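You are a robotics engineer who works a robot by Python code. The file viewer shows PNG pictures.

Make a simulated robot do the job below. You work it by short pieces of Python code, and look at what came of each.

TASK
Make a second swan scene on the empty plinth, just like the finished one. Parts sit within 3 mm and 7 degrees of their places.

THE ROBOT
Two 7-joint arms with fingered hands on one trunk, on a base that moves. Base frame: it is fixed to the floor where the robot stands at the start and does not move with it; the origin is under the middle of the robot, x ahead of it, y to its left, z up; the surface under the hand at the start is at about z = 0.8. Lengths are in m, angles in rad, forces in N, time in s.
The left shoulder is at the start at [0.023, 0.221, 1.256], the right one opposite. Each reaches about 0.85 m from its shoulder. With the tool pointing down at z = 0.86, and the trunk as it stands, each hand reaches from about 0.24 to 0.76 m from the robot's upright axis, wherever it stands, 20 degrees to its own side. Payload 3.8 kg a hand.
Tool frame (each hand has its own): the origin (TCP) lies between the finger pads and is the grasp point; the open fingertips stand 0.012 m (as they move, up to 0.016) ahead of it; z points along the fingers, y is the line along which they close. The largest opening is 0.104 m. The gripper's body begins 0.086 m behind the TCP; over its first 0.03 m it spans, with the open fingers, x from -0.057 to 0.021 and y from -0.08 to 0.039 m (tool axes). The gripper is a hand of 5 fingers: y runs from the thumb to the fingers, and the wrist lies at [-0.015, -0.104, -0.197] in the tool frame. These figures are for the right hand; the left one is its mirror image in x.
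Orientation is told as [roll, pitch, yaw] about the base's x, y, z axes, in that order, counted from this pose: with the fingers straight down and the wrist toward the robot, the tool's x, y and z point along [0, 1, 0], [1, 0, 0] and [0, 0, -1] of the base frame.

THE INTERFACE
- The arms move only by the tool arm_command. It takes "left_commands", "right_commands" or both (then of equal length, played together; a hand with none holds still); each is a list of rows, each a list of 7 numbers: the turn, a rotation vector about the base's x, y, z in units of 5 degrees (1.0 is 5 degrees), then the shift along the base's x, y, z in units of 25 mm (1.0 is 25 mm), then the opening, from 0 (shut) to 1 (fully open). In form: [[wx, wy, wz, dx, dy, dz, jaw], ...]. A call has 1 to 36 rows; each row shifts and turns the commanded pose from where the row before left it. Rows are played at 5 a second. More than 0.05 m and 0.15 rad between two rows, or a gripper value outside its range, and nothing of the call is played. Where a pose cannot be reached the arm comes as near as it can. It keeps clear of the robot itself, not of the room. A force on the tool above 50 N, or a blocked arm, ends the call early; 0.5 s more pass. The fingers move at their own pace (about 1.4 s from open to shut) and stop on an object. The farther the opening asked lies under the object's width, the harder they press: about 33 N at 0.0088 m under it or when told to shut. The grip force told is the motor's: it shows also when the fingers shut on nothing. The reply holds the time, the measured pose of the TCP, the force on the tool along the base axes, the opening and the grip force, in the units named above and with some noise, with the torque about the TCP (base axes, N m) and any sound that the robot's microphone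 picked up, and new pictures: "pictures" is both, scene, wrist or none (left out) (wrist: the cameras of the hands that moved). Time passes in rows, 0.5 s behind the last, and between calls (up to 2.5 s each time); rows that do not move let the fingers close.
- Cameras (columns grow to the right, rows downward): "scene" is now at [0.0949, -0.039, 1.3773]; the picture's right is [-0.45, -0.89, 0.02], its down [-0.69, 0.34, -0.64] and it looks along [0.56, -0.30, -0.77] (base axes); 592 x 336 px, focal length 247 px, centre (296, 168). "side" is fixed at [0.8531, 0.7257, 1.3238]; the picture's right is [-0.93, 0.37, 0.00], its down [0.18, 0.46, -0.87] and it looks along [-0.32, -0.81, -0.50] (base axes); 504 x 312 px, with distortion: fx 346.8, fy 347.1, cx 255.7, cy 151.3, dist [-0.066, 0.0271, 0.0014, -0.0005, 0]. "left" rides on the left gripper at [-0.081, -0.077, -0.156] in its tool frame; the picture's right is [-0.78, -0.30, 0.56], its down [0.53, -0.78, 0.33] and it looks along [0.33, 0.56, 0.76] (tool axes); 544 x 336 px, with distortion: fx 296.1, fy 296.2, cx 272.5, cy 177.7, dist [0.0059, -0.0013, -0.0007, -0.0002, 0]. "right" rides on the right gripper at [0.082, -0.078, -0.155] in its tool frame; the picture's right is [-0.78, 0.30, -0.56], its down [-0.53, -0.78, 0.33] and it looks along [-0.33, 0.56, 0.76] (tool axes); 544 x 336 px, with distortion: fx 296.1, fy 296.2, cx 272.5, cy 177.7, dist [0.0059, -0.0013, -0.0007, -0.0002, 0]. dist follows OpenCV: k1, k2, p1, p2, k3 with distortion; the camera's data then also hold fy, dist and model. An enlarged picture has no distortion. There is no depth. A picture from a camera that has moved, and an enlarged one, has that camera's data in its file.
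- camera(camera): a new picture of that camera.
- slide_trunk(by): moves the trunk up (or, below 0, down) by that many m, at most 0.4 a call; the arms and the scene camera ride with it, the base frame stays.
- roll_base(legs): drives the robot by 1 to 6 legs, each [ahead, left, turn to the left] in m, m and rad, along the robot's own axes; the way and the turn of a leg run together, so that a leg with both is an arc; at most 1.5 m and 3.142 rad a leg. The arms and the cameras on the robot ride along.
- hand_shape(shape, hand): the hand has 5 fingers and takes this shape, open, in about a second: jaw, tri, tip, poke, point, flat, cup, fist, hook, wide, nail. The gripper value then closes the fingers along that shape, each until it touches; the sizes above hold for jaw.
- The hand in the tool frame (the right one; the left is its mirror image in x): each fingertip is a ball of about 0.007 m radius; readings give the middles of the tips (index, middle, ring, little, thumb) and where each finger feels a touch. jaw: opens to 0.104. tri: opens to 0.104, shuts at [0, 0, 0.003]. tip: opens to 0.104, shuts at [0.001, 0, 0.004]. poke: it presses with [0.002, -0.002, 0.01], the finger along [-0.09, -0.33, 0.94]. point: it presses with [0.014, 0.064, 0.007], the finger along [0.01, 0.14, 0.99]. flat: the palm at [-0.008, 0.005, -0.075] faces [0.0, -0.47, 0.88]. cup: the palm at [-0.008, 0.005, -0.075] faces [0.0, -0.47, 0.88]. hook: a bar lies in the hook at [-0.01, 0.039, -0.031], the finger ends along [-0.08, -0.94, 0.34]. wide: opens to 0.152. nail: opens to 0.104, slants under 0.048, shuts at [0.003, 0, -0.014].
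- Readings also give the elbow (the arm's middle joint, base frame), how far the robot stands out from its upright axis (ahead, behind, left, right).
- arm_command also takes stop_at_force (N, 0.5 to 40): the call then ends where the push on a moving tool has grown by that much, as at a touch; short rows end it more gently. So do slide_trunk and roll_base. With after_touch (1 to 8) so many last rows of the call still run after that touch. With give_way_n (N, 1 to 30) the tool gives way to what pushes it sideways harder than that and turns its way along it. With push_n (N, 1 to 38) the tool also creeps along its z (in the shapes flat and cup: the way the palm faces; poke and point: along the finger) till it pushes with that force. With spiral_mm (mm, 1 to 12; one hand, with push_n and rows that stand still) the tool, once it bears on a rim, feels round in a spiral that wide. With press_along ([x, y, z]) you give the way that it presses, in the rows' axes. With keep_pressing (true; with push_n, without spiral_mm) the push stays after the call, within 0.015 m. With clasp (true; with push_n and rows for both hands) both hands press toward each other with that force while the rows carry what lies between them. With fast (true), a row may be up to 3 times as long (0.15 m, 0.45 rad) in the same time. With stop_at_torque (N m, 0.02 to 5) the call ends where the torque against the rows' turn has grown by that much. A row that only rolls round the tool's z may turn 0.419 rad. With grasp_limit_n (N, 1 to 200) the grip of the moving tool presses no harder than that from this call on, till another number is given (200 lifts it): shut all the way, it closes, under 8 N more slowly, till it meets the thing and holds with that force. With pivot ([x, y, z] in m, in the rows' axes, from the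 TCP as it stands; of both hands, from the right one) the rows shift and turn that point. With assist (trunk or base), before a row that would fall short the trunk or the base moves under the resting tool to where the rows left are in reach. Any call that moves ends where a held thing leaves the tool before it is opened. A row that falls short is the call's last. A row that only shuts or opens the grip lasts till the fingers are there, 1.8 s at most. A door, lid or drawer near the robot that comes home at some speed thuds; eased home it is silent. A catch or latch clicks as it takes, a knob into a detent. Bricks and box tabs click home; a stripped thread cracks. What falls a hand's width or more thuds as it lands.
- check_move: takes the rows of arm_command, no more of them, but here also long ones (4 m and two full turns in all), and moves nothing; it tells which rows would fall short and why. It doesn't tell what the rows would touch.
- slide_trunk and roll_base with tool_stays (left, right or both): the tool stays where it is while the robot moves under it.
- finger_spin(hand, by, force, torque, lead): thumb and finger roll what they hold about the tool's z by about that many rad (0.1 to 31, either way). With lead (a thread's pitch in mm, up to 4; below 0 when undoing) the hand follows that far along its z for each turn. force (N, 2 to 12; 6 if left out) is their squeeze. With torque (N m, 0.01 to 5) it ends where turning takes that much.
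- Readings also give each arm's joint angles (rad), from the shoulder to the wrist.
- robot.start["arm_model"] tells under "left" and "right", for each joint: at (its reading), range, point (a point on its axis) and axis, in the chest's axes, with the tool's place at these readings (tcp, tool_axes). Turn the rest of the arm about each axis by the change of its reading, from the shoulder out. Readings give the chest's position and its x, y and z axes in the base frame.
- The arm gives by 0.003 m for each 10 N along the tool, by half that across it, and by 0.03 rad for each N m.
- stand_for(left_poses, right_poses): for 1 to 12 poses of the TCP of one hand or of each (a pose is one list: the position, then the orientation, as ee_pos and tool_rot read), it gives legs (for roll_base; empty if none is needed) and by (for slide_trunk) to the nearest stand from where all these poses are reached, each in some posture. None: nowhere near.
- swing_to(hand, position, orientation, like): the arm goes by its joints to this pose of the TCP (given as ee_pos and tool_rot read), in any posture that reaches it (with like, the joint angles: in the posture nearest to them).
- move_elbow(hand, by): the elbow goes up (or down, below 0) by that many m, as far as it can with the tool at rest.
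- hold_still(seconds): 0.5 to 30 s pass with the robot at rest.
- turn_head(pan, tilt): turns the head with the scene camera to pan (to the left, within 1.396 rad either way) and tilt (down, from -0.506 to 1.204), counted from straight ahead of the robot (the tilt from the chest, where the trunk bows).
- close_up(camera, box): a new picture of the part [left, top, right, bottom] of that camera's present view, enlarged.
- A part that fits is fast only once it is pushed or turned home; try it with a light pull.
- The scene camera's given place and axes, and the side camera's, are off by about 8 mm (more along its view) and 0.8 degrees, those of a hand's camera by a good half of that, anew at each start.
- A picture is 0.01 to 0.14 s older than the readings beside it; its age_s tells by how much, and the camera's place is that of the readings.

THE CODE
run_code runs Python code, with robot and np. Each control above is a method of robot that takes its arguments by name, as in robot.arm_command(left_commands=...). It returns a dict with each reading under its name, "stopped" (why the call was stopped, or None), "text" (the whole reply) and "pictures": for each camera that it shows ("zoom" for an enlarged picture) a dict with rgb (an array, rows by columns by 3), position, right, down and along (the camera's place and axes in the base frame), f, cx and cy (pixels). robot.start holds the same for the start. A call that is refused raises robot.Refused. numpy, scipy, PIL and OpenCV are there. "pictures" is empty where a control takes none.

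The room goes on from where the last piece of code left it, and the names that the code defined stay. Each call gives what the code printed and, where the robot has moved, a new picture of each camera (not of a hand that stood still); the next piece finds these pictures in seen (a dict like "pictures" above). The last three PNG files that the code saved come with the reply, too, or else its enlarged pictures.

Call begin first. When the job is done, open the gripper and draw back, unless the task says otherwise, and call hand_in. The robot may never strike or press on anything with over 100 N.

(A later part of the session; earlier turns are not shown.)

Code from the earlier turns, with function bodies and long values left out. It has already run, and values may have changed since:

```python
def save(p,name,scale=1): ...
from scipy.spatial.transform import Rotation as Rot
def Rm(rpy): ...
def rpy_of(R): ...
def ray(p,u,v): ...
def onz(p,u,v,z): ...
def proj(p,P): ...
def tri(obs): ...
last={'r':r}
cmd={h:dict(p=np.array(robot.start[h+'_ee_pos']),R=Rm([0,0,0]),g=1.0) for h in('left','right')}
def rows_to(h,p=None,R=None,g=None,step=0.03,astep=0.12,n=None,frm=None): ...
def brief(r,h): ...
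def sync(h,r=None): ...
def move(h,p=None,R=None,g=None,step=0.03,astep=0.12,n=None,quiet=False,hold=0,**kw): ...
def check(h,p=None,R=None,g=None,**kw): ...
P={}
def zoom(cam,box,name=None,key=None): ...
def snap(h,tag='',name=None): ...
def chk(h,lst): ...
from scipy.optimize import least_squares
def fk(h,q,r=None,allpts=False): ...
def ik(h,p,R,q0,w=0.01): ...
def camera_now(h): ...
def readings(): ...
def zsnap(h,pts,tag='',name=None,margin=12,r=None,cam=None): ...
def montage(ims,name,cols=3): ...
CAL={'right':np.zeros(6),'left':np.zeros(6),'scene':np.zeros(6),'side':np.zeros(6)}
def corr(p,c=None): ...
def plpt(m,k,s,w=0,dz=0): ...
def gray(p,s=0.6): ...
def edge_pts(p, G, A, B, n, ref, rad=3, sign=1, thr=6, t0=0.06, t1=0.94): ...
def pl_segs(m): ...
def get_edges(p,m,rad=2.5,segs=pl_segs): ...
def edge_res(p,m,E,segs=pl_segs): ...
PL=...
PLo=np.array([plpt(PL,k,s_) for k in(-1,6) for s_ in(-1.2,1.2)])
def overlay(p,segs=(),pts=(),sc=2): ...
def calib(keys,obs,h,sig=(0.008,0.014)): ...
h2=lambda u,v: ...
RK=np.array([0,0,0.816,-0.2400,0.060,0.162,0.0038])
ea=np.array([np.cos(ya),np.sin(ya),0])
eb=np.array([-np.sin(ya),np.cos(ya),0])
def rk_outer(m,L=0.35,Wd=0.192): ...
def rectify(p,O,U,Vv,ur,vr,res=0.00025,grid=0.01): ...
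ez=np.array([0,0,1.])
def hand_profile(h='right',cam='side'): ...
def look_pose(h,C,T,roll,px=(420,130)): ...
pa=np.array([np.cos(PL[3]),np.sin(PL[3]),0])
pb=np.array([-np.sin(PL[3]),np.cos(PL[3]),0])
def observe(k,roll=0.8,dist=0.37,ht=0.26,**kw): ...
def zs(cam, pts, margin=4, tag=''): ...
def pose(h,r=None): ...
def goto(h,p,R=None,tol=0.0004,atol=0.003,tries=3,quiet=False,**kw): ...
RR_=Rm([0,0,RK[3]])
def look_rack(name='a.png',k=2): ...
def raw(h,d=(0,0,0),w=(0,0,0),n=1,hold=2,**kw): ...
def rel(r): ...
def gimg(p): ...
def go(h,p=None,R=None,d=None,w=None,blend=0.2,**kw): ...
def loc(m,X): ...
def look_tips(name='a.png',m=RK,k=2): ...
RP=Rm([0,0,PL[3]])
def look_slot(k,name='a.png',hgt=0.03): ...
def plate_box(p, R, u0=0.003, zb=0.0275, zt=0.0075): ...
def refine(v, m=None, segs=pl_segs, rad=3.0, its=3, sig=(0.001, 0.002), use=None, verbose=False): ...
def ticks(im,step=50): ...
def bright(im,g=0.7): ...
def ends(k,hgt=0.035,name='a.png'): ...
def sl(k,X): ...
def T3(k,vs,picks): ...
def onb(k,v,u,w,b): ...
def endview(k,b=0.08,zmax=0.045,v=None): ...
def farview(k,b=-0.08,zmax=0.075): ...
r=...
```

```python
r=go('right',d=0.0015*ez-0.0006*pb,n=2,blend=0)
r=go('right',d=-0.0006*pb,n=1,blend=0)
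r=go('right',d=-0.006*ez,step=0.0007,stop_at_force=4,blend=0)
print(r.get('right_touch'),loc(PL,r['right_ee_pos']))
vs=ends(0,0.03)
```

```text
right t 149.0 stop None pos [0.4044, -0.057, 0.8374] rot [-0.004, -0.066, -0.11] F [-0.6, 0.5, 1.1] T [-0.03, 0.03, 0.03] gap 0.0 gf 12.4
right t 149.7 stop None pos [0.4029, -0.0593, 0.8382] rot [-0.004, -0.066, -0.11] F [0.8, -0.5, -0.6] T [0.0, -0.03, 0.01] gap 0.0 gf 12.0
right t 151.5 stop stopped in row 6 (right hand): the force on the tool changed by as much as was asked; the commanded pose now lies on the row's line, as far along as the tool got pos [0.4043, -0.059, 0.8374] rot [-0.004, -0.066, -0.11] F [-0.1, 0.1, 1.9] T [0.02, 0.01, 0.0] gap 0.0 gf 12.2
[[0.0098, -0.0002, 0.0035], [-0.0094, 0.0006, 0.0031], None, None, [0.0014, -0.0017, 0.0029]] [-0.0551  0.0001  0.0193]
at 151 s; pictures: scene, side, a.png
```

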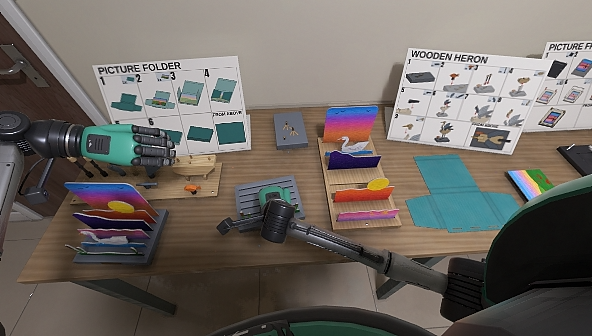

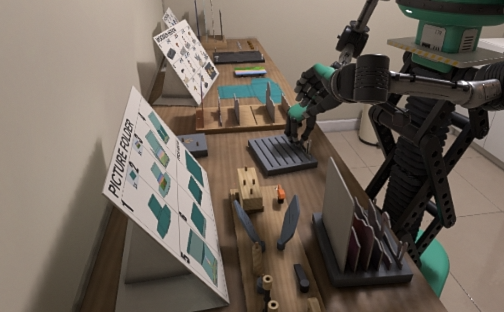

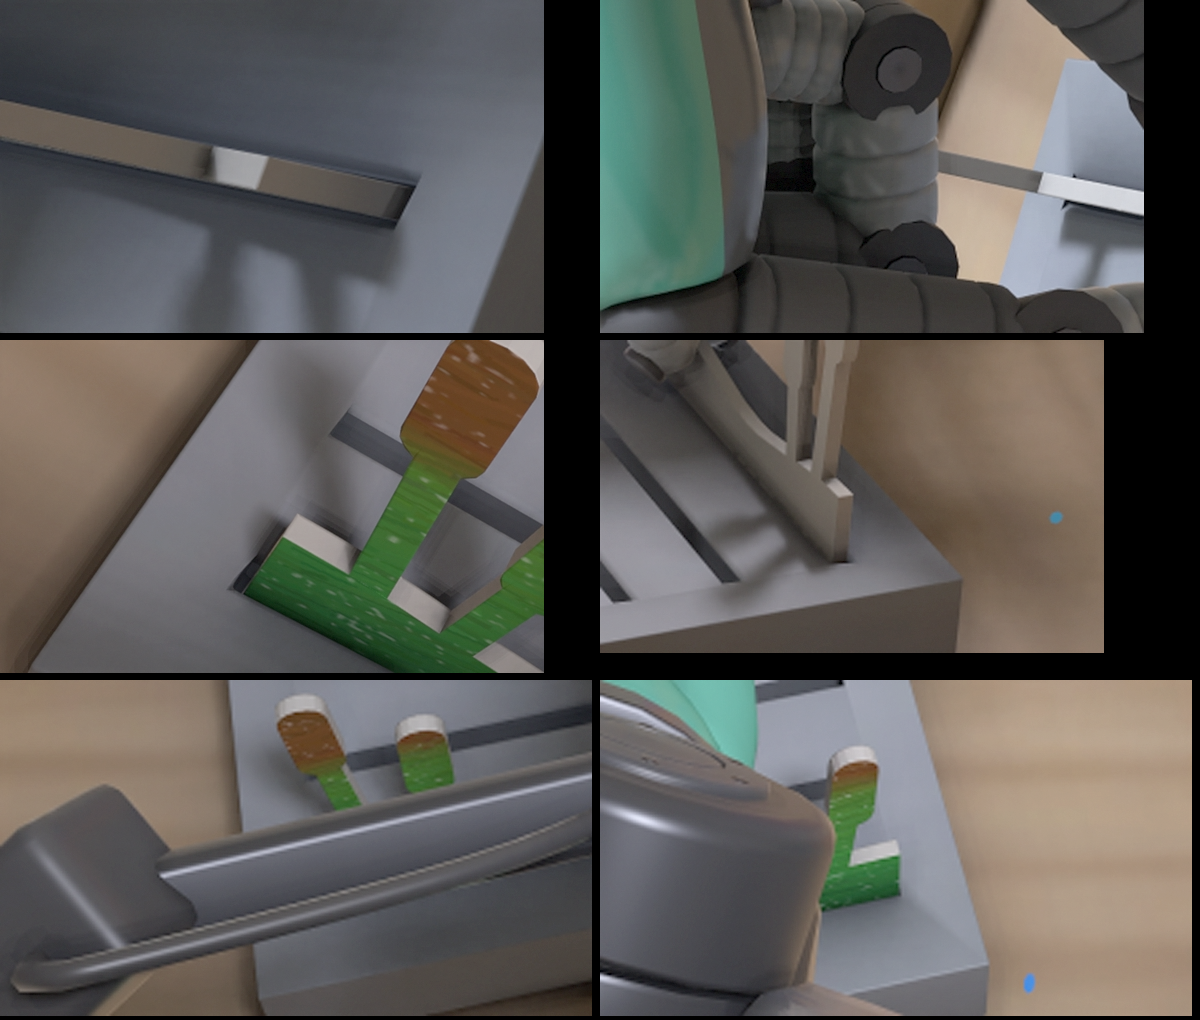

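```python
r=move('right',g=0.15,hold=4)
r=go('right',d=0.07*ez,step=0.008)
r=go('right',[0.42,-0.2,1.0],RP,step=0.025)
vs=ends(0,0.03,'b.png')
FINc=np.array([[0.36,0.25,0.8],[0.38,0.46,0.8],[0.53,0.22,0.8],[0.53,0.44,0.97],[0.5,0.24,0.97]])
save(P['fin_s2'],'a.png',2)
```

```text
right t 153.6 stop None pos [0.4043, -0.0589, 0.8371] rot [-0.004, -0.066, -0.11] F [0.1, 0.7, 0.4] T [-0.02, 0.0, 0.03] gap 0.0146 gf 0.1
right t 155.9 stop None pos [0.4024, -0.0591, 0.9061] rot [-0.004, -0.066, -0.11] F [0.9, -1.2, -0.2] T [0.01, -0.03, 0.03] gap 0.0146 gf 0.0
right t 157.9 stop None pos [0.4198, -0.2008, 1.002] rot [0.004, -0.006, -0.084] F [0.5, -0.6, -0.2] T [0.01, -0.01, 0.02] gap 0.0146 gf 0.1
Traceback (most recent call last):
  File "code47", line 5, in <module>
    vs=ends(0,0.03,'b.png')
  File "code36", line 22, in ends
    vs=[zs('left',box(L),2),zs('left',box(Rr)+[Rr+0.07*ez],2),zs('right',box(L),2),zs('side',box(L),2),zs('scene',box(L),2),zs('scene',box(Rr),2)]
                                                              ~~^^^^^^^^^^^^^^^^^^
  File "code25", line 11, in zs
    return corr(dict(zoom(cam,b),h=cam))
                     ~~~~^^^^^^^
  File "code5", line 4, in zoom
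    r=robot.close_up(camera=cam,box=[int(b) for b in box]); p=r['pictures']['zoom']
Refused: -70 is not a number from 0 to 544
at 158 s; pictures: scene, right, side, 443_zoom.png, 445_zoom.png
```

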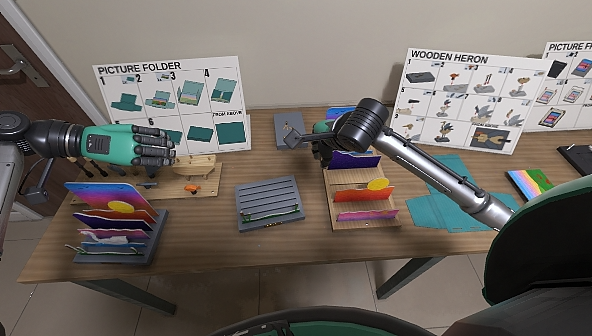

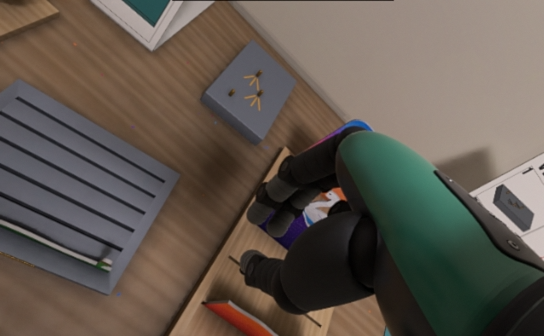

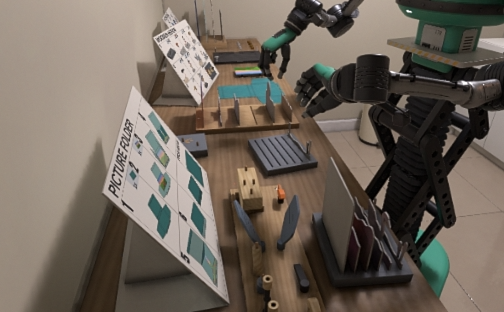

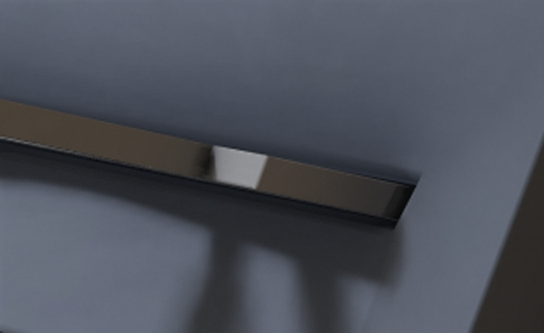

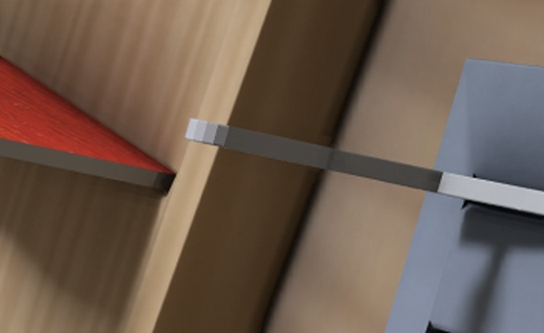

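```python
def zs(cam,pts,margin=4,tag=''):
    p0=corr(dict(camera_now(cam),h=cam)); uv=proj(p0,np.array(pts)); H,W_=p0['rgb'].shape[:2]
    b=[np.clip(uv[:,0].min()-margin,0,W_-20),np.clip(uv[:,1].min()-margin,0,H-20),np.clip(uv[:,0].max()+margin+1,20,W_),np.clip(uv[:,1].max()+margin+1,20,H)]
    b[2]=max(b[2],b[0]+20);b[3]=max(b[3],b[1]+20)
    return corr(dict(zoom(cam,b),h=cam))
A=corr(P['pl_s1'])
for uv in[(429,49),(914,266),(810,611),(277,335)]: print(loc(PL,onz(A,*h2(*uv),0.819)))
A=corr(P['fin_s1'])
Fc=[onz(A,*h2(*uv),0.819) for uv in[(597,624),(829,441),(351,399)]]; print(Fc,np.linalg.norm(Fc[1]-Fc[0]),np.linalg.norm(Fc[2]-Fc[0]))
d1=Fc[1]-Fc[0];d2=Fc[2]-Fc[0]; print(np.arctan2(d1[1],d1[0]),np.arctan2(-d2[0],d2[1]))
FP=PL.copy();FP[:2]=((Fc[1]+Fc[2])/2)[:2];FP[3]=(np.arctan2(d1[1],d1[0])+np.arctan2(-d2[0],d2[1]))/2; print(FP)
fa=np.array([np.cos(FP[3]),np.sin(FP[3]),0]);fb=np.array([-fa[1],fa[0],0])
def face(cam,m,k,h=0.07,res=0.00025):
    a_=np.array([np.cos(m[3]),np.sin(m[3]),0]);b_=np.array([-a_[1],a_[0],0])
    O=plpt(m,k,0)-0.0015*a_+0.0009*ez
    v=zs(cam,[O+s*0.09*b_+z*ez for s in(-1,1) for z in(-0.005,h)],2)
    return bright(rectify(v,O,-b_,ez,(-0.095,0.095),(-0.01,h),res=res))
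montage([face('scene',FP,0),face('scene',PL,0)],'a.png',1)
```

```text
[0.0722 0.092  0.0009]
[ 0.0722 -0.0923  0.0009]
[-0.0743 -0.0923  0.0009]
[-0.0756  0.0918  0.0009]
[array([0.3775, 0.265 , 0.819 ]), array([0.5169, 0.2204, 0.819 ]), array([0.4347, 0.4404, 0.819 ])] 0.14637221071486387 0.1845507173019285
-0.3093397677697605 -0.31503454547249043
[ 0.4758  0.3304  0.8181 -0.3122  0.0221  0.1622  0.0038]
at 158 s; pictures: a.png
```

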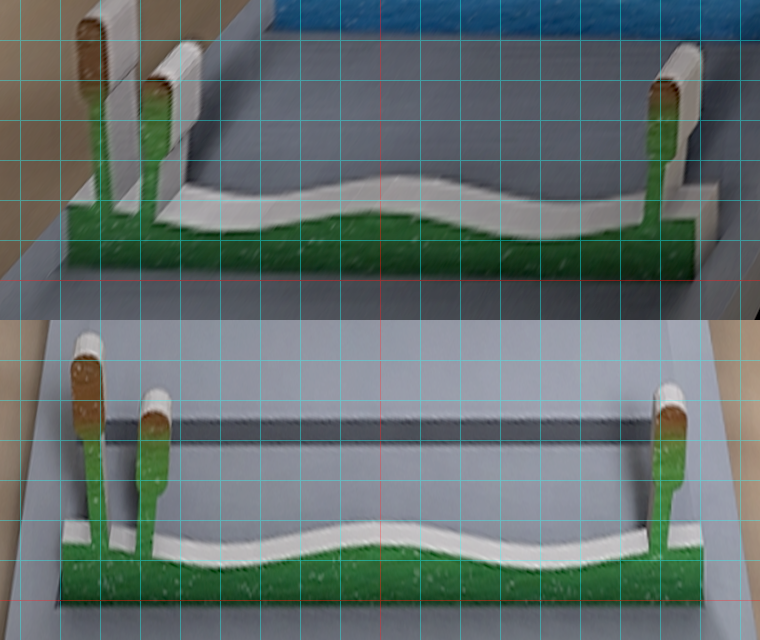

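```python
def set_observer(k):
    pL=corr(dict(camera_now('left'),h='left'))
    off=(pL['position']-plpt(PL,k,0))@pa
    go('left',d=-off*pa,step=0.015,hold=3,blend=0)
    v=zs('left',PLo,4); v2=refine(v,use=list(range(k,6)),verbose=True)
    # fold the residual into the left camera's correction
    M=np.array([v['right'],v['down'],v['along']]).T; M2=np.array([v2['right'],v2['down'],v2['along']]).T
    CAL['left']=CAL['left']+np.r_[M.T@(v2['position']-v['position']),Rot.from_matrix(M.T@M2).as_rotvec()]
    print('observer off plane',sl(k,v2['position']).round(1)); return v2
CAL_left0=CAL['left'].copy()
v=set_observer(1)
S=plpt(RK,4,0)-0.004*eb
chk('right',[(S+0.19*ez,RR_),(S+0.036*ez,RR_)])
r=go('right',[0.50,-0.33,1.02],RR_,step=0.025)
r=go('right',S+0.17*ez,RR_,step=0.015)
r=go('right',S+0.06*ez,RR_,step=0.005,stop_at_force=2.5); print(loc(RK,r['right_ee_pos'])-[0.09,0,0],r['right_joint angles'])
look_rack(k=4)
```

```text
left t 159.1 stop None pos [0.5177, 0.1362, 1.035] rot [0.685, -0.307, -2.239] F [-1.3, 0.3, 0.1] T [0.0, -0.01, 0.02] gap 0.0108 gf 0.1
refine [ 0.8 -0.1 -0.2 -0.9  0.1 -1. ] 160 0.07
observer off plane [ -0.7 373.5 260.1]
9 every row is in reach
right t 161.3 stop None pos [0.4999, -0.3292, 1.0208] rot [0.007, -0.003, -0.248] F [-0.7, 0.1, 0.3] T [0.01, 0.01, 0.0] gap 0.0146 gf 0.1
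right t 162.7 stop None pos [0.5544, -0.3675, 0.9846] rot [0.007, -0.001, -0.246] F [-0.9, -0.2, 0.1] T [0.0, 0.01, -0.02] gap 0.0146 gf 0.0
right t 167.7 stop None pos [0.5528, -0.3672, 0.8756] rot [0.007, -0.003, -0.246] F [-0.4, 0.3, 0.3] T [-0.02, -0.03, -0.01] gap 0.0146 gf 0.0
[-0.0006 -0.0024  0.0596] [0.358, 0.635, -0.363, 1.344, 0.414, -0.927, 0.497]
at 168 s; pictures: scene, right, left, side, a.png
```

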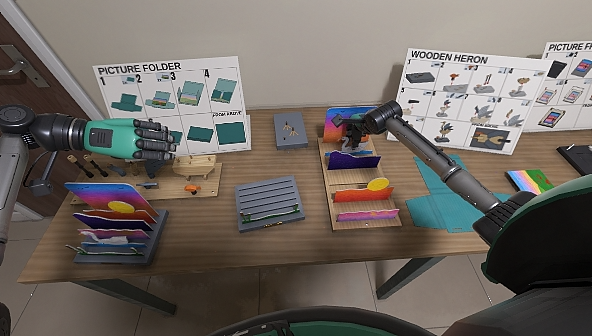

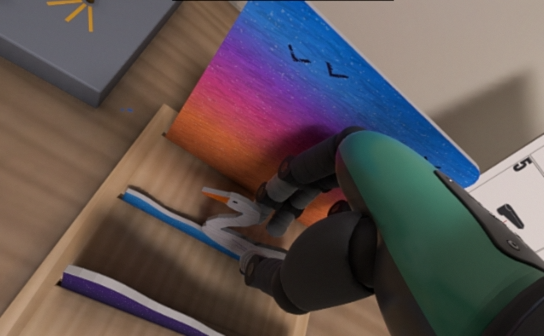

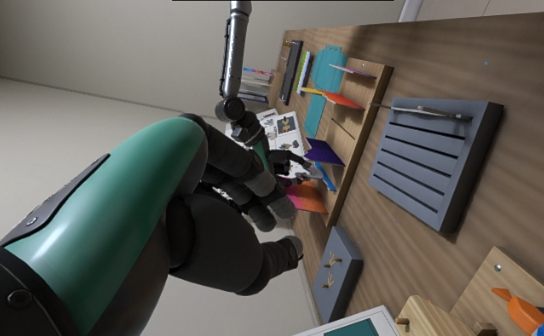

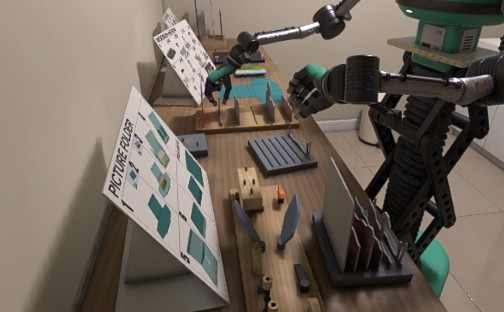

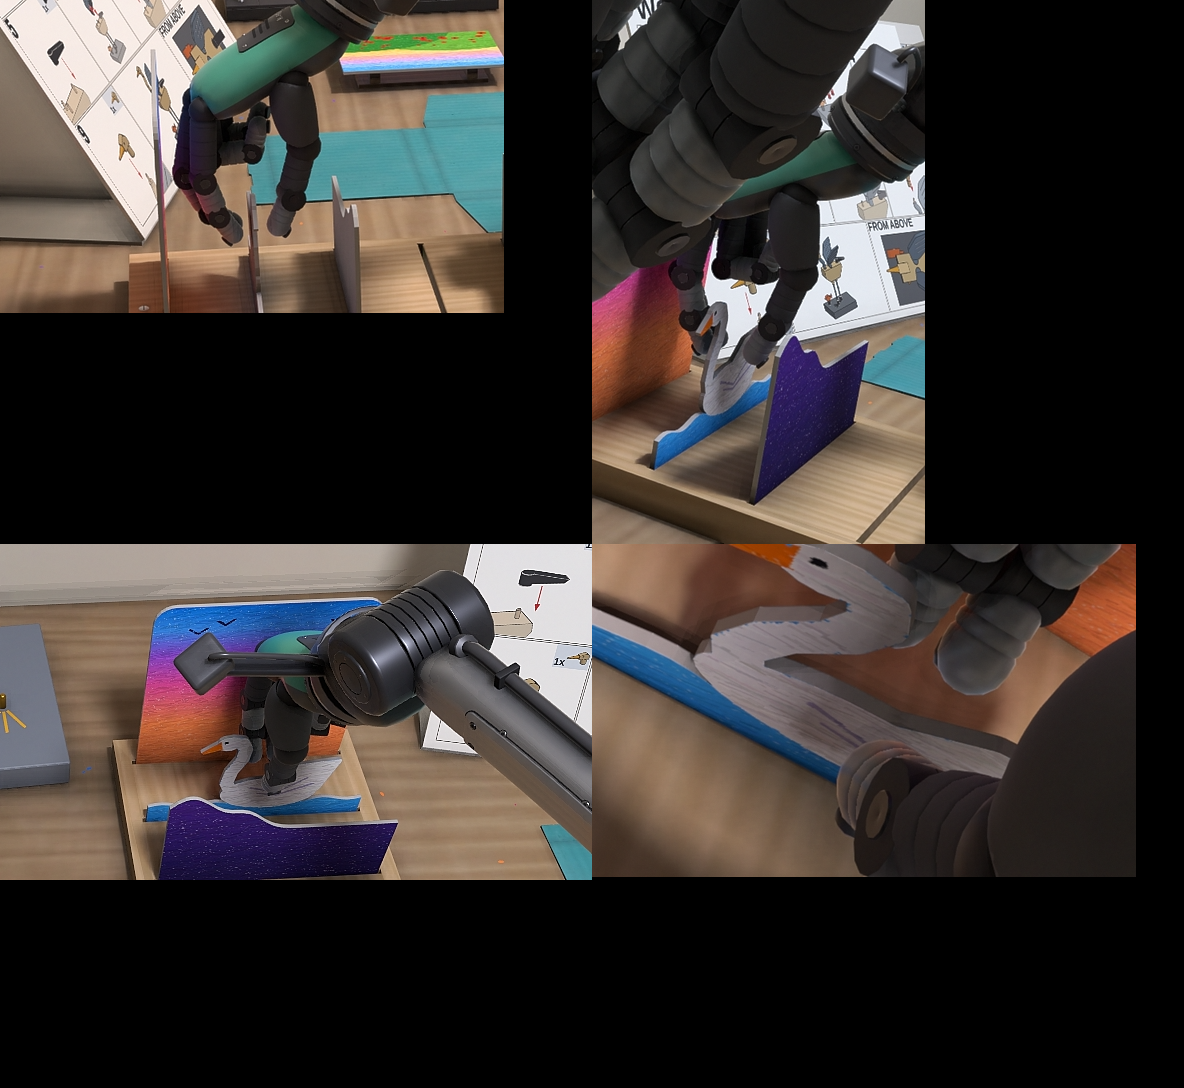

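```python
r=go('right',S+0.039*ez,RR_,step=0.003,stop_at_force=2.5); print(loc(RK,r['right_ee_pos'])-[0.09,0,0])
BOX=[90,130,300,290]
ims=[zoom('right',BOX)['rgb']]
if not r['stopped']:
    r=move('right',g=0.0,hold=4,grasp_limit_n=20); print(r['right_fingertips'],r.get('right_touch'))
    ims.append(zoom('right',BOX)['rgb'])
    r=go('right',d=0.008*ez,step=0.002); ims.append(zoom('right',BOX)['rgb'])
montage([bright(i) for i in ims],'a.png',2)
```

```text
right t 169.7 stop None pos [0.5536, -0.368, 0.8542] rot [0.007, -0.003, -0.246] F [-0.4, 0.7, 0.0] T [-0.02, -0.02, -0.01] gap 0.0146 gf 0.0
[ 0.0004 -0.003   0.0382]
right t 171.5 stop None pos [0.5537, -0.3683, 0.8541] rot [0.007, -0.003, -0.248] F [0.3, -0.2, 0.4] T [-0.01, -0.06, -0.02] gap 0.0 gf 20.2
[[0.0113, 0.005, 0.004], [-0.0062, 0.0044, 0.0028], [-0.0243, -0.007, -0.0636], [-0.0357, -0.0083, -0.0688], [0.0023, -0.007, 0.0029]] [[0.0109, 0.0004, 0.0048], [-0.0056, 0.0013, 0.0036], None, None, [0.0012, -0.0022, 0.0028]]
right t 172.8 stop None pos [0.5536, -0.368, 0.8621] rot [0.007, -0.003, -0.246] F [0.7, -0.4, 0.7] T [0.01, 0.0, 0.09] gap 0.0 gf 20.6
at 173 s; pictures: scene, right, side, a.png
```

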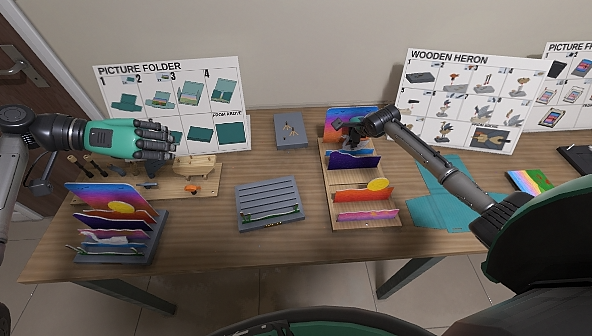

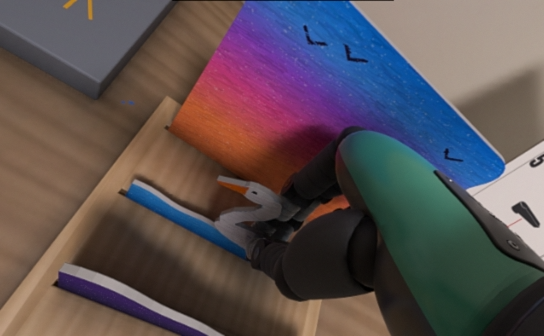

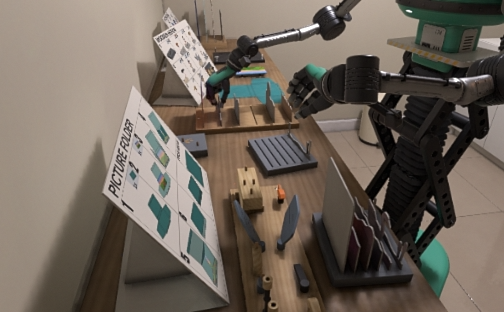

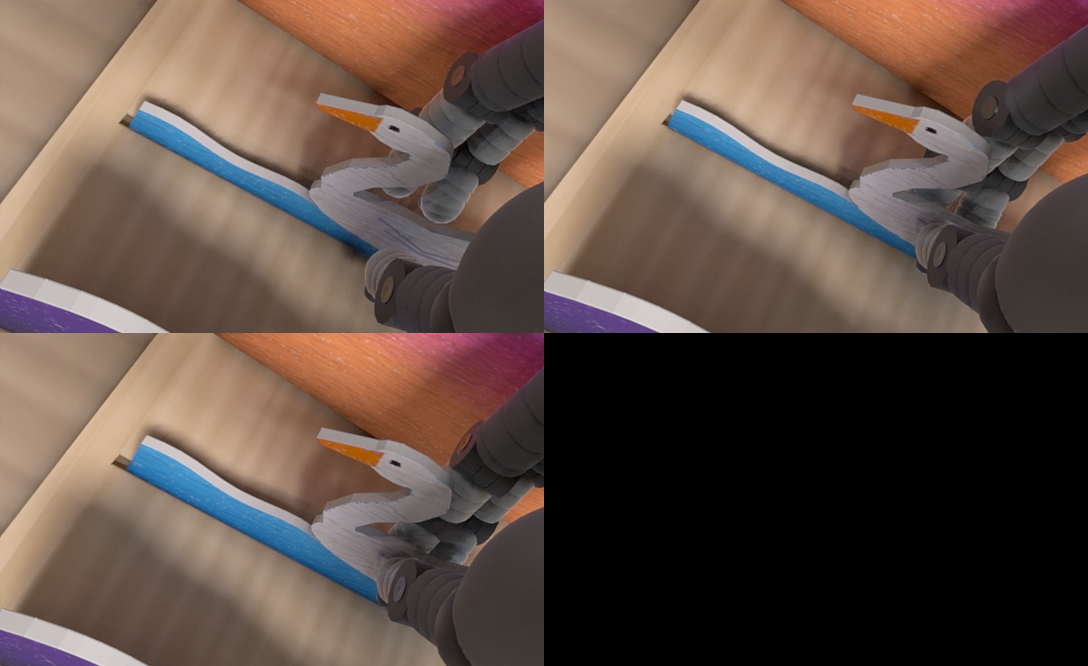

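```python
r=go('right',d=0.016*ez,step=0.003)
r=go('right',d=0.12*ez-0.003*ea,step=0.012)
T1=plpt(PL,1,0)-0.003*pb
r=go('right',T1+0.18*ez,RP,step=0.02)
r=go('right',T1+(0.054+0.02)*ez+0.003*pa,RP,step=0.01,hold=4); print(sl(1,r['right_ee_pos']),r['right_fingertips'])
ims=[]
for i in range(4):
    e,o=endview(1,zmax=0.06); print(e); ims.append(o); robot.hold_still(seconds=0.7)
ims.append(farview(1)); montage(ims,'b.png',5)
vs=ends(1,0.05)
```

```text
right t 174.7 stop None pos [0.5527, -0.3688, 0.8784] rot [0.007, -0.003, -0.246] F [-0.4, 0.5, 0.5] T [0.03, -0.03, 0.03] gap 0.0 gf 19.7
right t 177.6 stop None pos [0.5498, -0.3658, 0.9981] rot [0.007, -0.003, -0.248] F [-0.4, -0.2, -0.3] T [-0.02, 0.0, -0.02] gap 0.0 gf 20.4
right t 181.9 stop None pos [0.4276, -0.0619, 0.9992] rot [0.003, -0.004, -0.089] F [0.2, 0.5, -0.9] T [-0.01, 0.03, 0.0] gap 0.0 gf 20.2
right t 185.4 stop None pos [0.4286, -0.0662, 0.8922] rot [0.003, -0.004, -0.089] F [0.7, 0.1, 1.0] T [0.01, -0.03, -0.03] gap 0.0 gf 20.4
[ 2.8196 -5.2149 74.0738] [[0.0074, -0.001, 0.0017], [-0.0126, 0.0062, 0.0036], [-0.025, -0.005, -0.0649], [-0.0372, -0.0059, -0.071], [-0.0059, -0.0037, 0.0014]]
{'zb': np.float64(46.8), 'a': np.float64(-10.74), 'lean': np.float64(7.7), 'n': 9}
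{'zb': np.float64(45.8), 'a': np.float64(-10.71), 'lean': np.float64(7.7), 'n': 9}
{'zb': np.float64(14.2), 'a': np.float64(-10.67), 'lean': np.float64(12.8), 'n': 44}
{'zb': np.float64(11.2), 'a': np.float64(-6.12), 'lean': np.float64(9.8), 'n': 45}
at 188 s; pictures: scene, right, side, b.png, a.png
```

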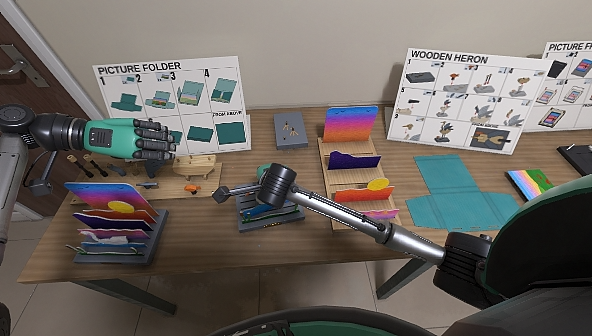

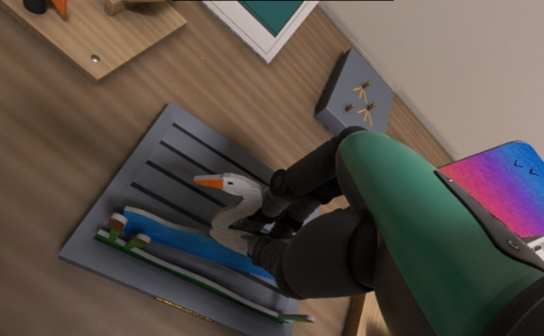

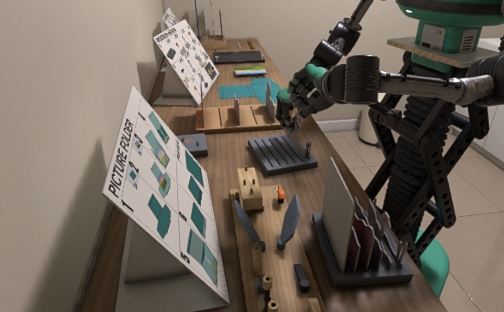

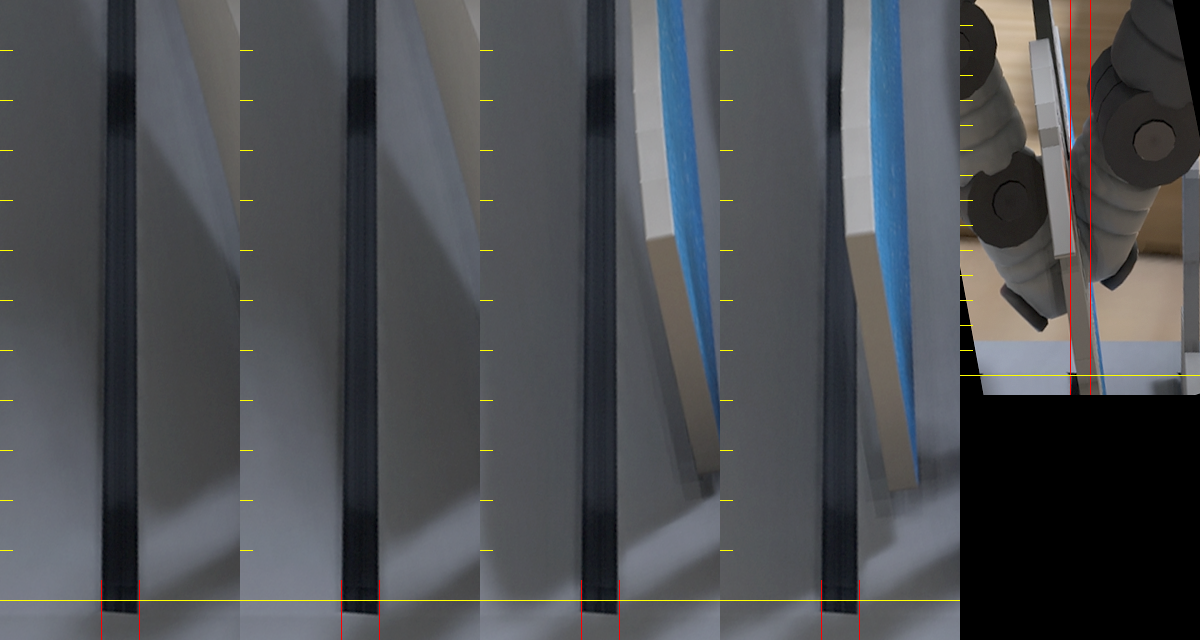

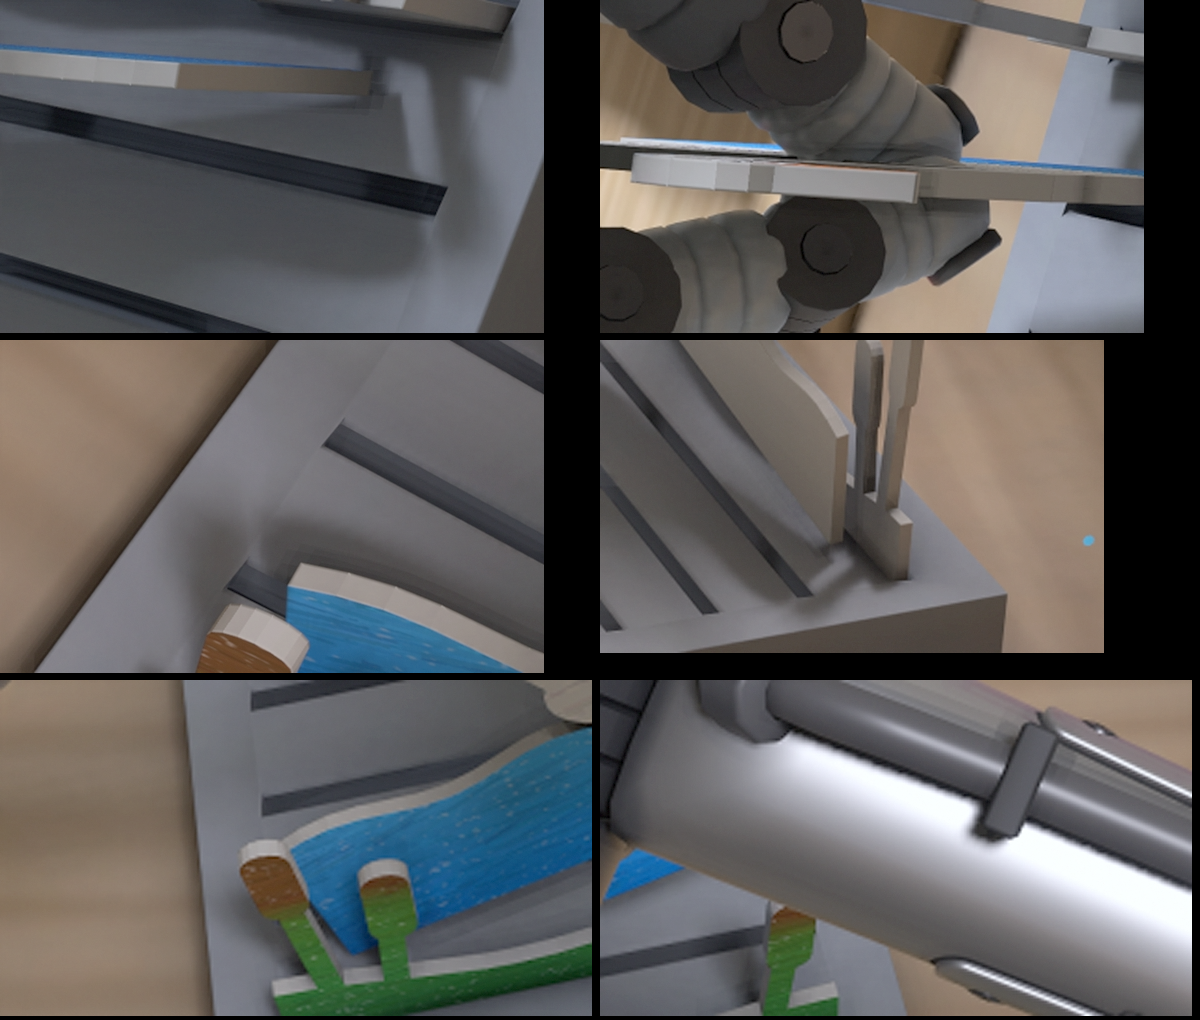

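```python
r=go('right',d=0.012*pa+0.004*ez,step=0.004,grasp_limit_n=7,hold=3)
ims=[]
for i in range(6):
    r=robot.hold_still(seconds=1.0); last['r']=r; print(np.array(r['right_fingertips'])[[0,1,4]].ravel()*1000,r['right_grip_force'])
    ims.append(bright(zoom('right',[90,150,300,300])['rgb']))
montage(ims,'a.png',2)
```

```text
right t 189.8 stop None pos [0.4411, -0.0643, 0.8962] rot [0.005, -0.004, -0.089] F [0.8, -0.2, 0.2] T [0.02, 0.02, -0.01] gap 0.0 gf 7.1
[  8.3   3.    4.1 -10.8   4.    1.5  -0.6  -7.4   2.1] 7.1
[  8.3   3.    4.1 -10.8   4.    1.5  -0.6  -7.4   2.1] 6.9
[  8.3   3.    4.1 -10.8   4.    1.5  -0.6  -7.4   2.1] 7.7
[  8.3   3.    4.1 -10.8   4.    1.5  -0.6  -7.4   2.1] 6.8
[  8.3   3.    4.1 -10.8   4.    1.5  -0.6  -7.4   2.1] 7.3
[  8.3   3.    4.1 -10.8   4.    1.5  -0.6  -7.4   2.1] 6.6
at 196 s; pictures: scene, right, side, a.png
```

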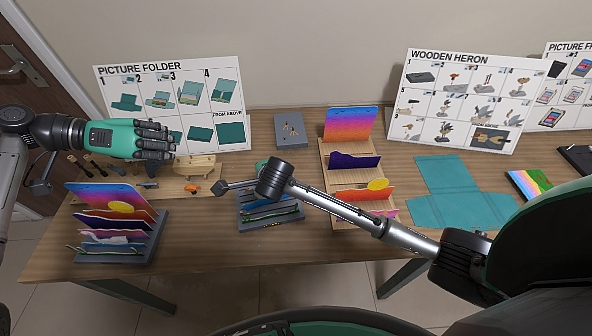

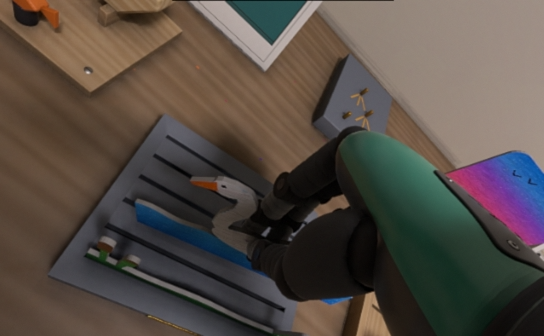

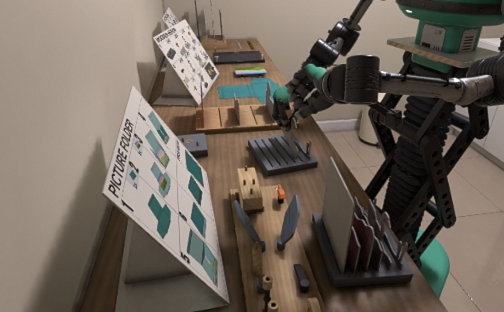

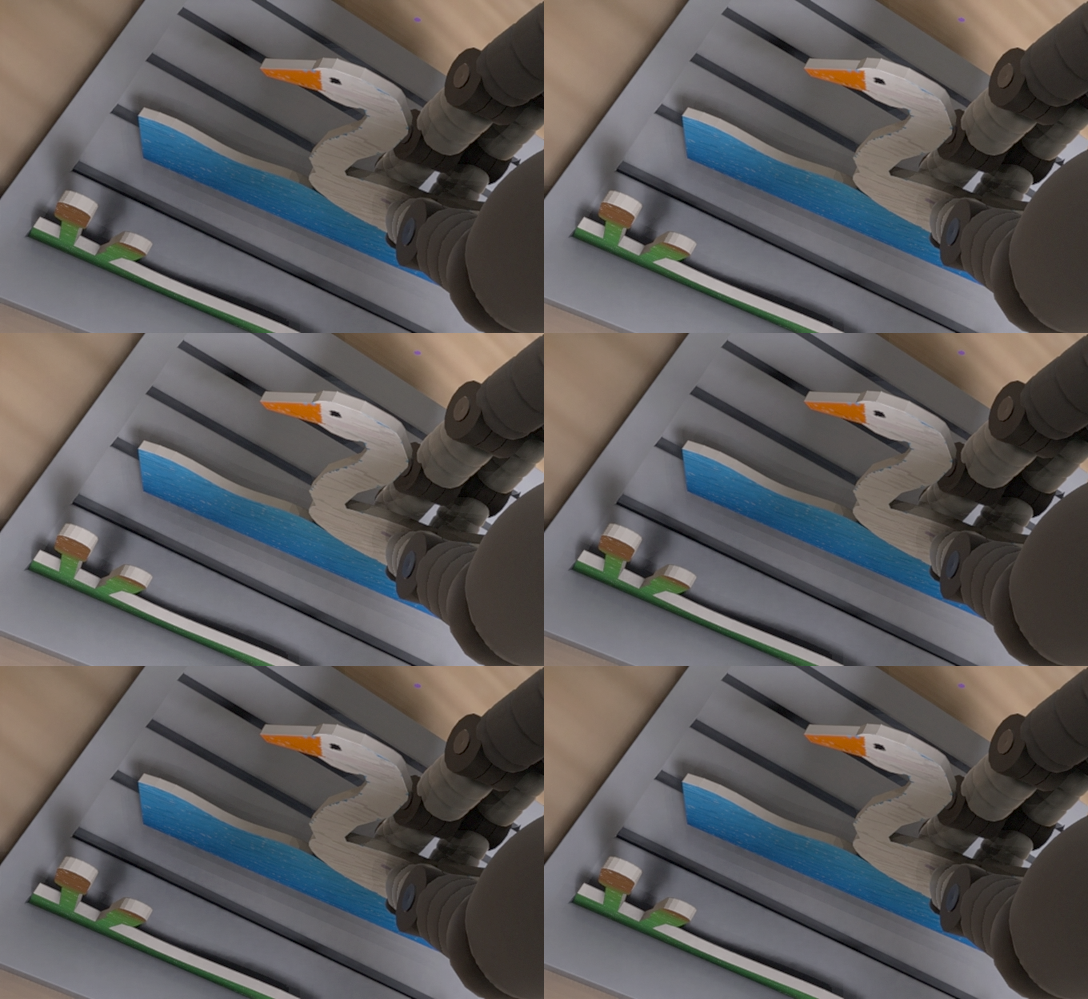

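```python
def endsat(L,Rr,hgt=0.04,w=0.014,name='a.png',farh=0.06):
    box=lambda c:[c+a*pa+b*pb+z*ez for a in(-w,w) for b in(-w*.7,w*.7) for z in(-0.004,hgt)]
    vs=[zs('left',box(L),2),zs('left',box(Rr)+[Rr+farh*ez],2),zs('right',box(L),2),zs('side',box(L),2),zs('scene',box(L),2),zs('side',box(Rr),2),zs('right',box(Rr),2),zs('scene',box(Rr),2)]
    ims=[np.pad(bright(v['rgb']),((0,340-v['rgb'].shape[0]),(0,600-v['rgb'].shape[1]),(0,0))) for v in vs]
    montage(ims,name,2); return vs
vs=endsat(plpt(PL,1,0)+0.066*pb+0.005*pa+0.008*ez,plpt(PL,1,0)-0.09*pb+0.008*pa+0.03*ez)
```

```text
at 196 s; pictures: a.png
```

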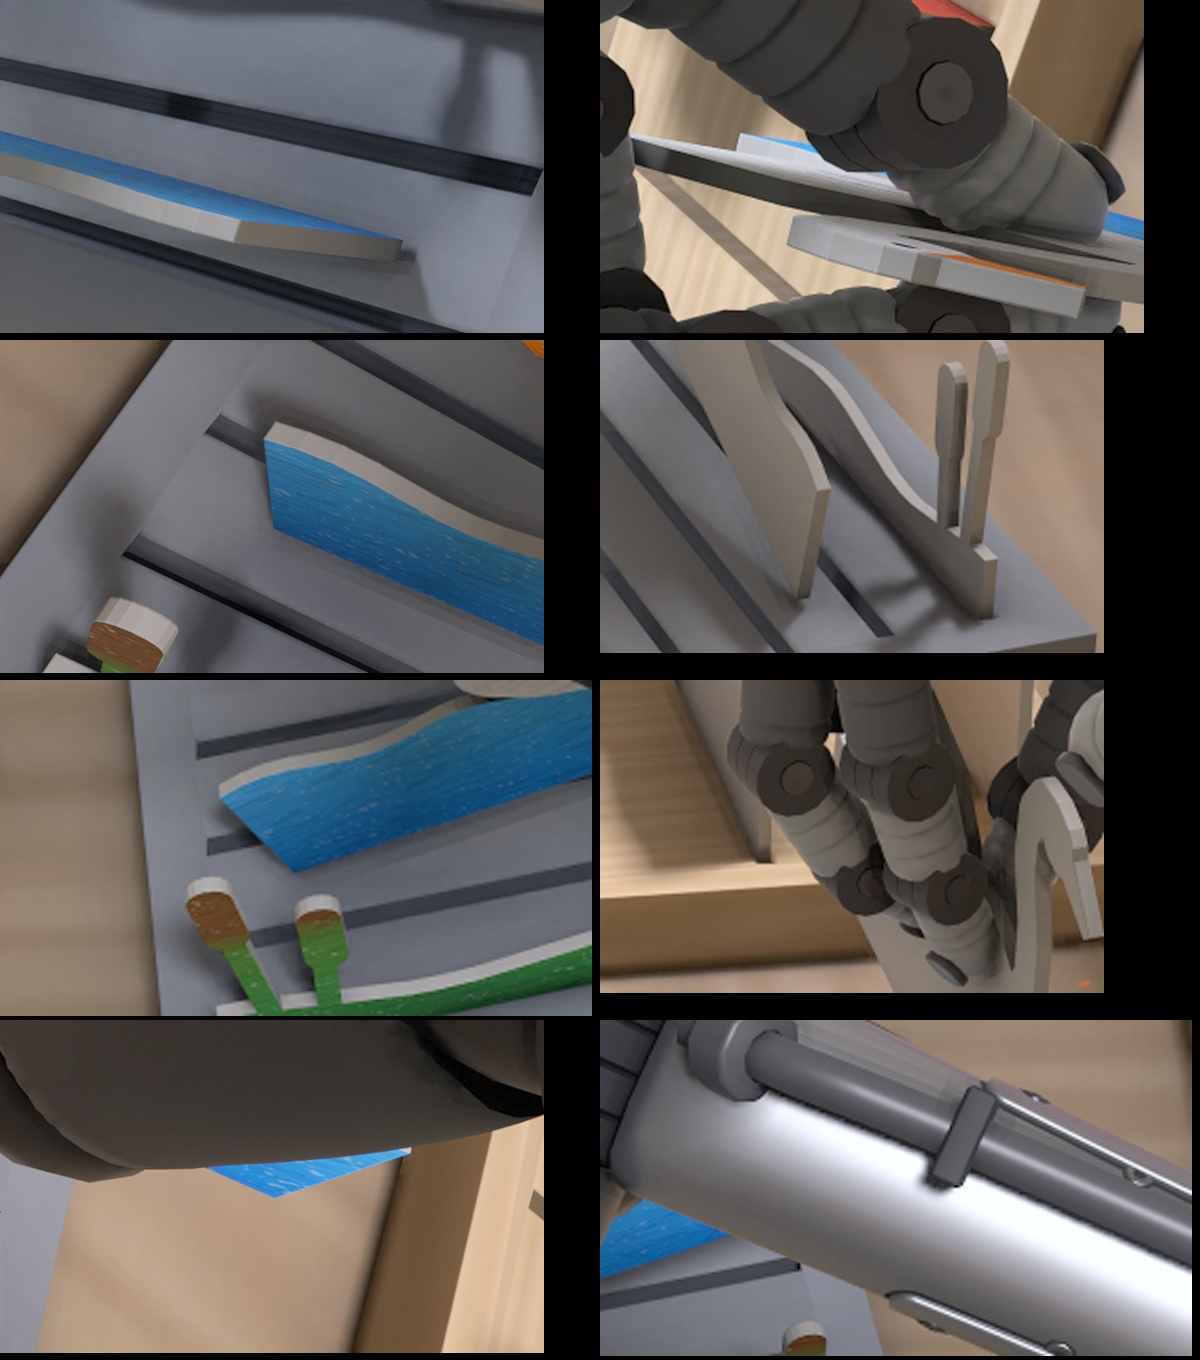

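```python
RPL=np.array([pa,pb,ez]).T
def fit_plate(k,vs,picks,H=(0.032,0.032),x0=None,sH=0.003):
    # picks: (view, name, u, v); names: n/f (near/far), b/t (bottom/top), f/k (front/back face)
    def pt(nm,H1,H2): return np.array([-0.0015 if nm[2]=='f' else 0.0015,0.08 if nm[0]=='n' else -0.08,0 if nm[1]=='b' else (H1 if nm[0]=='n' else H2)])
    O=plpt(PL,k,0)
    def world(x,nm): return O+RPL@(x[:3]+Rot.from_rotvec(x[3:6]).as_matrix()@pt(nm,x[6],x[7]))
    def f(x):
        out=[]
        for i,nm,u,v in picks:
            X=world(x,nm); o,d=ray(vs[i],u,v); e=np.cross(X-o,d); out.append(e*1000*(0.5 if vs[i]['h']=='side' else 1))
        return np.r_[np.concatenate(out),(x[6]-H[0])/sH*0.3,(x[7]-H[1])/sH*0.3]
    s=least_squares(f,np.r_[0,0,0.01,0,0,0,H],x_scale=0.001); x=s.x
    print('bottom centre mm',(x[:3]*1000).round(1),'roll(a),lean(b),yaw deg',np.degrees(x[3:6]).round(2),'H',(x[6:]*1000).round(1),'res',np.linalg.norm(s.fun[:-2].reshape(-1,3),axis=1).round(1))
    print(' near bottom',((sl(k,world(x,'nbf'))+sl(k,world(x,'nbk')))/2).round(1),' far bottom',((sl(k,world(x,'fbf'))+sl(k,world(x,'fbk')))/2).round(1))
    return O+RPL@x[:3],RPL@Rot.from_rotvec(x[3:6]).as_matrix()
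Xp,Rp=fit_plate(1,vs,[(0,'nbf',402,240),(2,'nbf',274,188),(3,'nbf',211,257),(4,'nbf',296,193),(0,'ntf',241,221),(2,'ntf',265,99),(3,'ntf',230,150),(4,'ntf',221,120),(6,'fbf',277,177),(6,'ftf',410,133),(1,'ftf',142,133)])
def align_delta(k,Xp,Rp,zb,roll=0.0,a=0.0,b=0.0):
    # hand shift and turn that put the plate's bottom centre at (a,b,zb) with the given roll
    p,R=pose('right'); Rt=RPL@Rot.from_rotvec([roll,0,0]).as_matrix(); dR=Rt@Rp.T
    Xt=plpt(PL,k,0)+RPL@np.array([a,b,zb]); pn=Xt+dR@(p-Xp)
    return pn-p,Rot.from_matrix(dR).as_rotvec()
d,w=align_delta(1,Xp,Rp,0.02); print(d,w,rpy_of(Rot.from_rotvec(w).as_matrix()@pose('right')[1]))
```

```text
bottom centre mm [ 10.2 -12.8  26. ] roll(a),lean(b),yaw deg [-17.52   2.39  -1.98] H [31.6 30. ] res [1.1 0.3 1.  0.8 0.2 0.9 0.8 0.4 0.6 1.6 1. ]
 near bottom [12.4 63.4  1.8]  far bottom [  8.  -89.1  50.1]
[-0.0127 -0.0022 -0.0051] [ 0.3016 -0.0655  0.0345] [ 0.3087 -0.0469 -0.0621]
at 196 s; pictures: none, as the robot has not moved
```

```python
r=go('right',d=0.006*ez,step=0.003,hold=0,blend=0)
d,w=align_delta(1,Xp+0.006*ez,Rp,0.016,roll=-0.04)
rows,_=rows_to('right',cmd['right']['p']+d,Rot.from_rotvec(w).as_matrix()@cmd['right']['R'],astep=0.03); print(robot.check_move(right_commands=rows)['text'].split('\n')[0])
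r=go('right',d=d,w=w,astep=0.03,hold=3,blend=0); print(r['right_fingertips'])
vs=endsat(plpt(PL,1,1)+0.01*ez,plpt(PL,1,-1)+0.016*ez,w=0.009)
```

```text
right t 196.5 stop None pos [0.4406, -0.0633, 0.9016] rot [0.005, -0.004, -0.089] F [0.0, 1.2, 0.4] T [-0.02, -0.01, -0.01] gap 0.0 gf 6.5
every row is in reach
right t 199.2 stop None pos [0.4278, -0.065, 0.8874] rot [0.268, -0.048, -0.06] F [0.2, 0.7, -0.7] T [-0.01, 0.02, -0.01] gap 0.0 gf 7.0
[[0.0083, 0.003, 0.0041], [-0.0108, 0.004, 0.0015], [-0.025, -0.005, -0.0649], [-0.0372, -0.0059, -0.071], [-0.0006, -0.0074, 0.0021]]
at 199 s; pictures: scene, right, side, a.png
```

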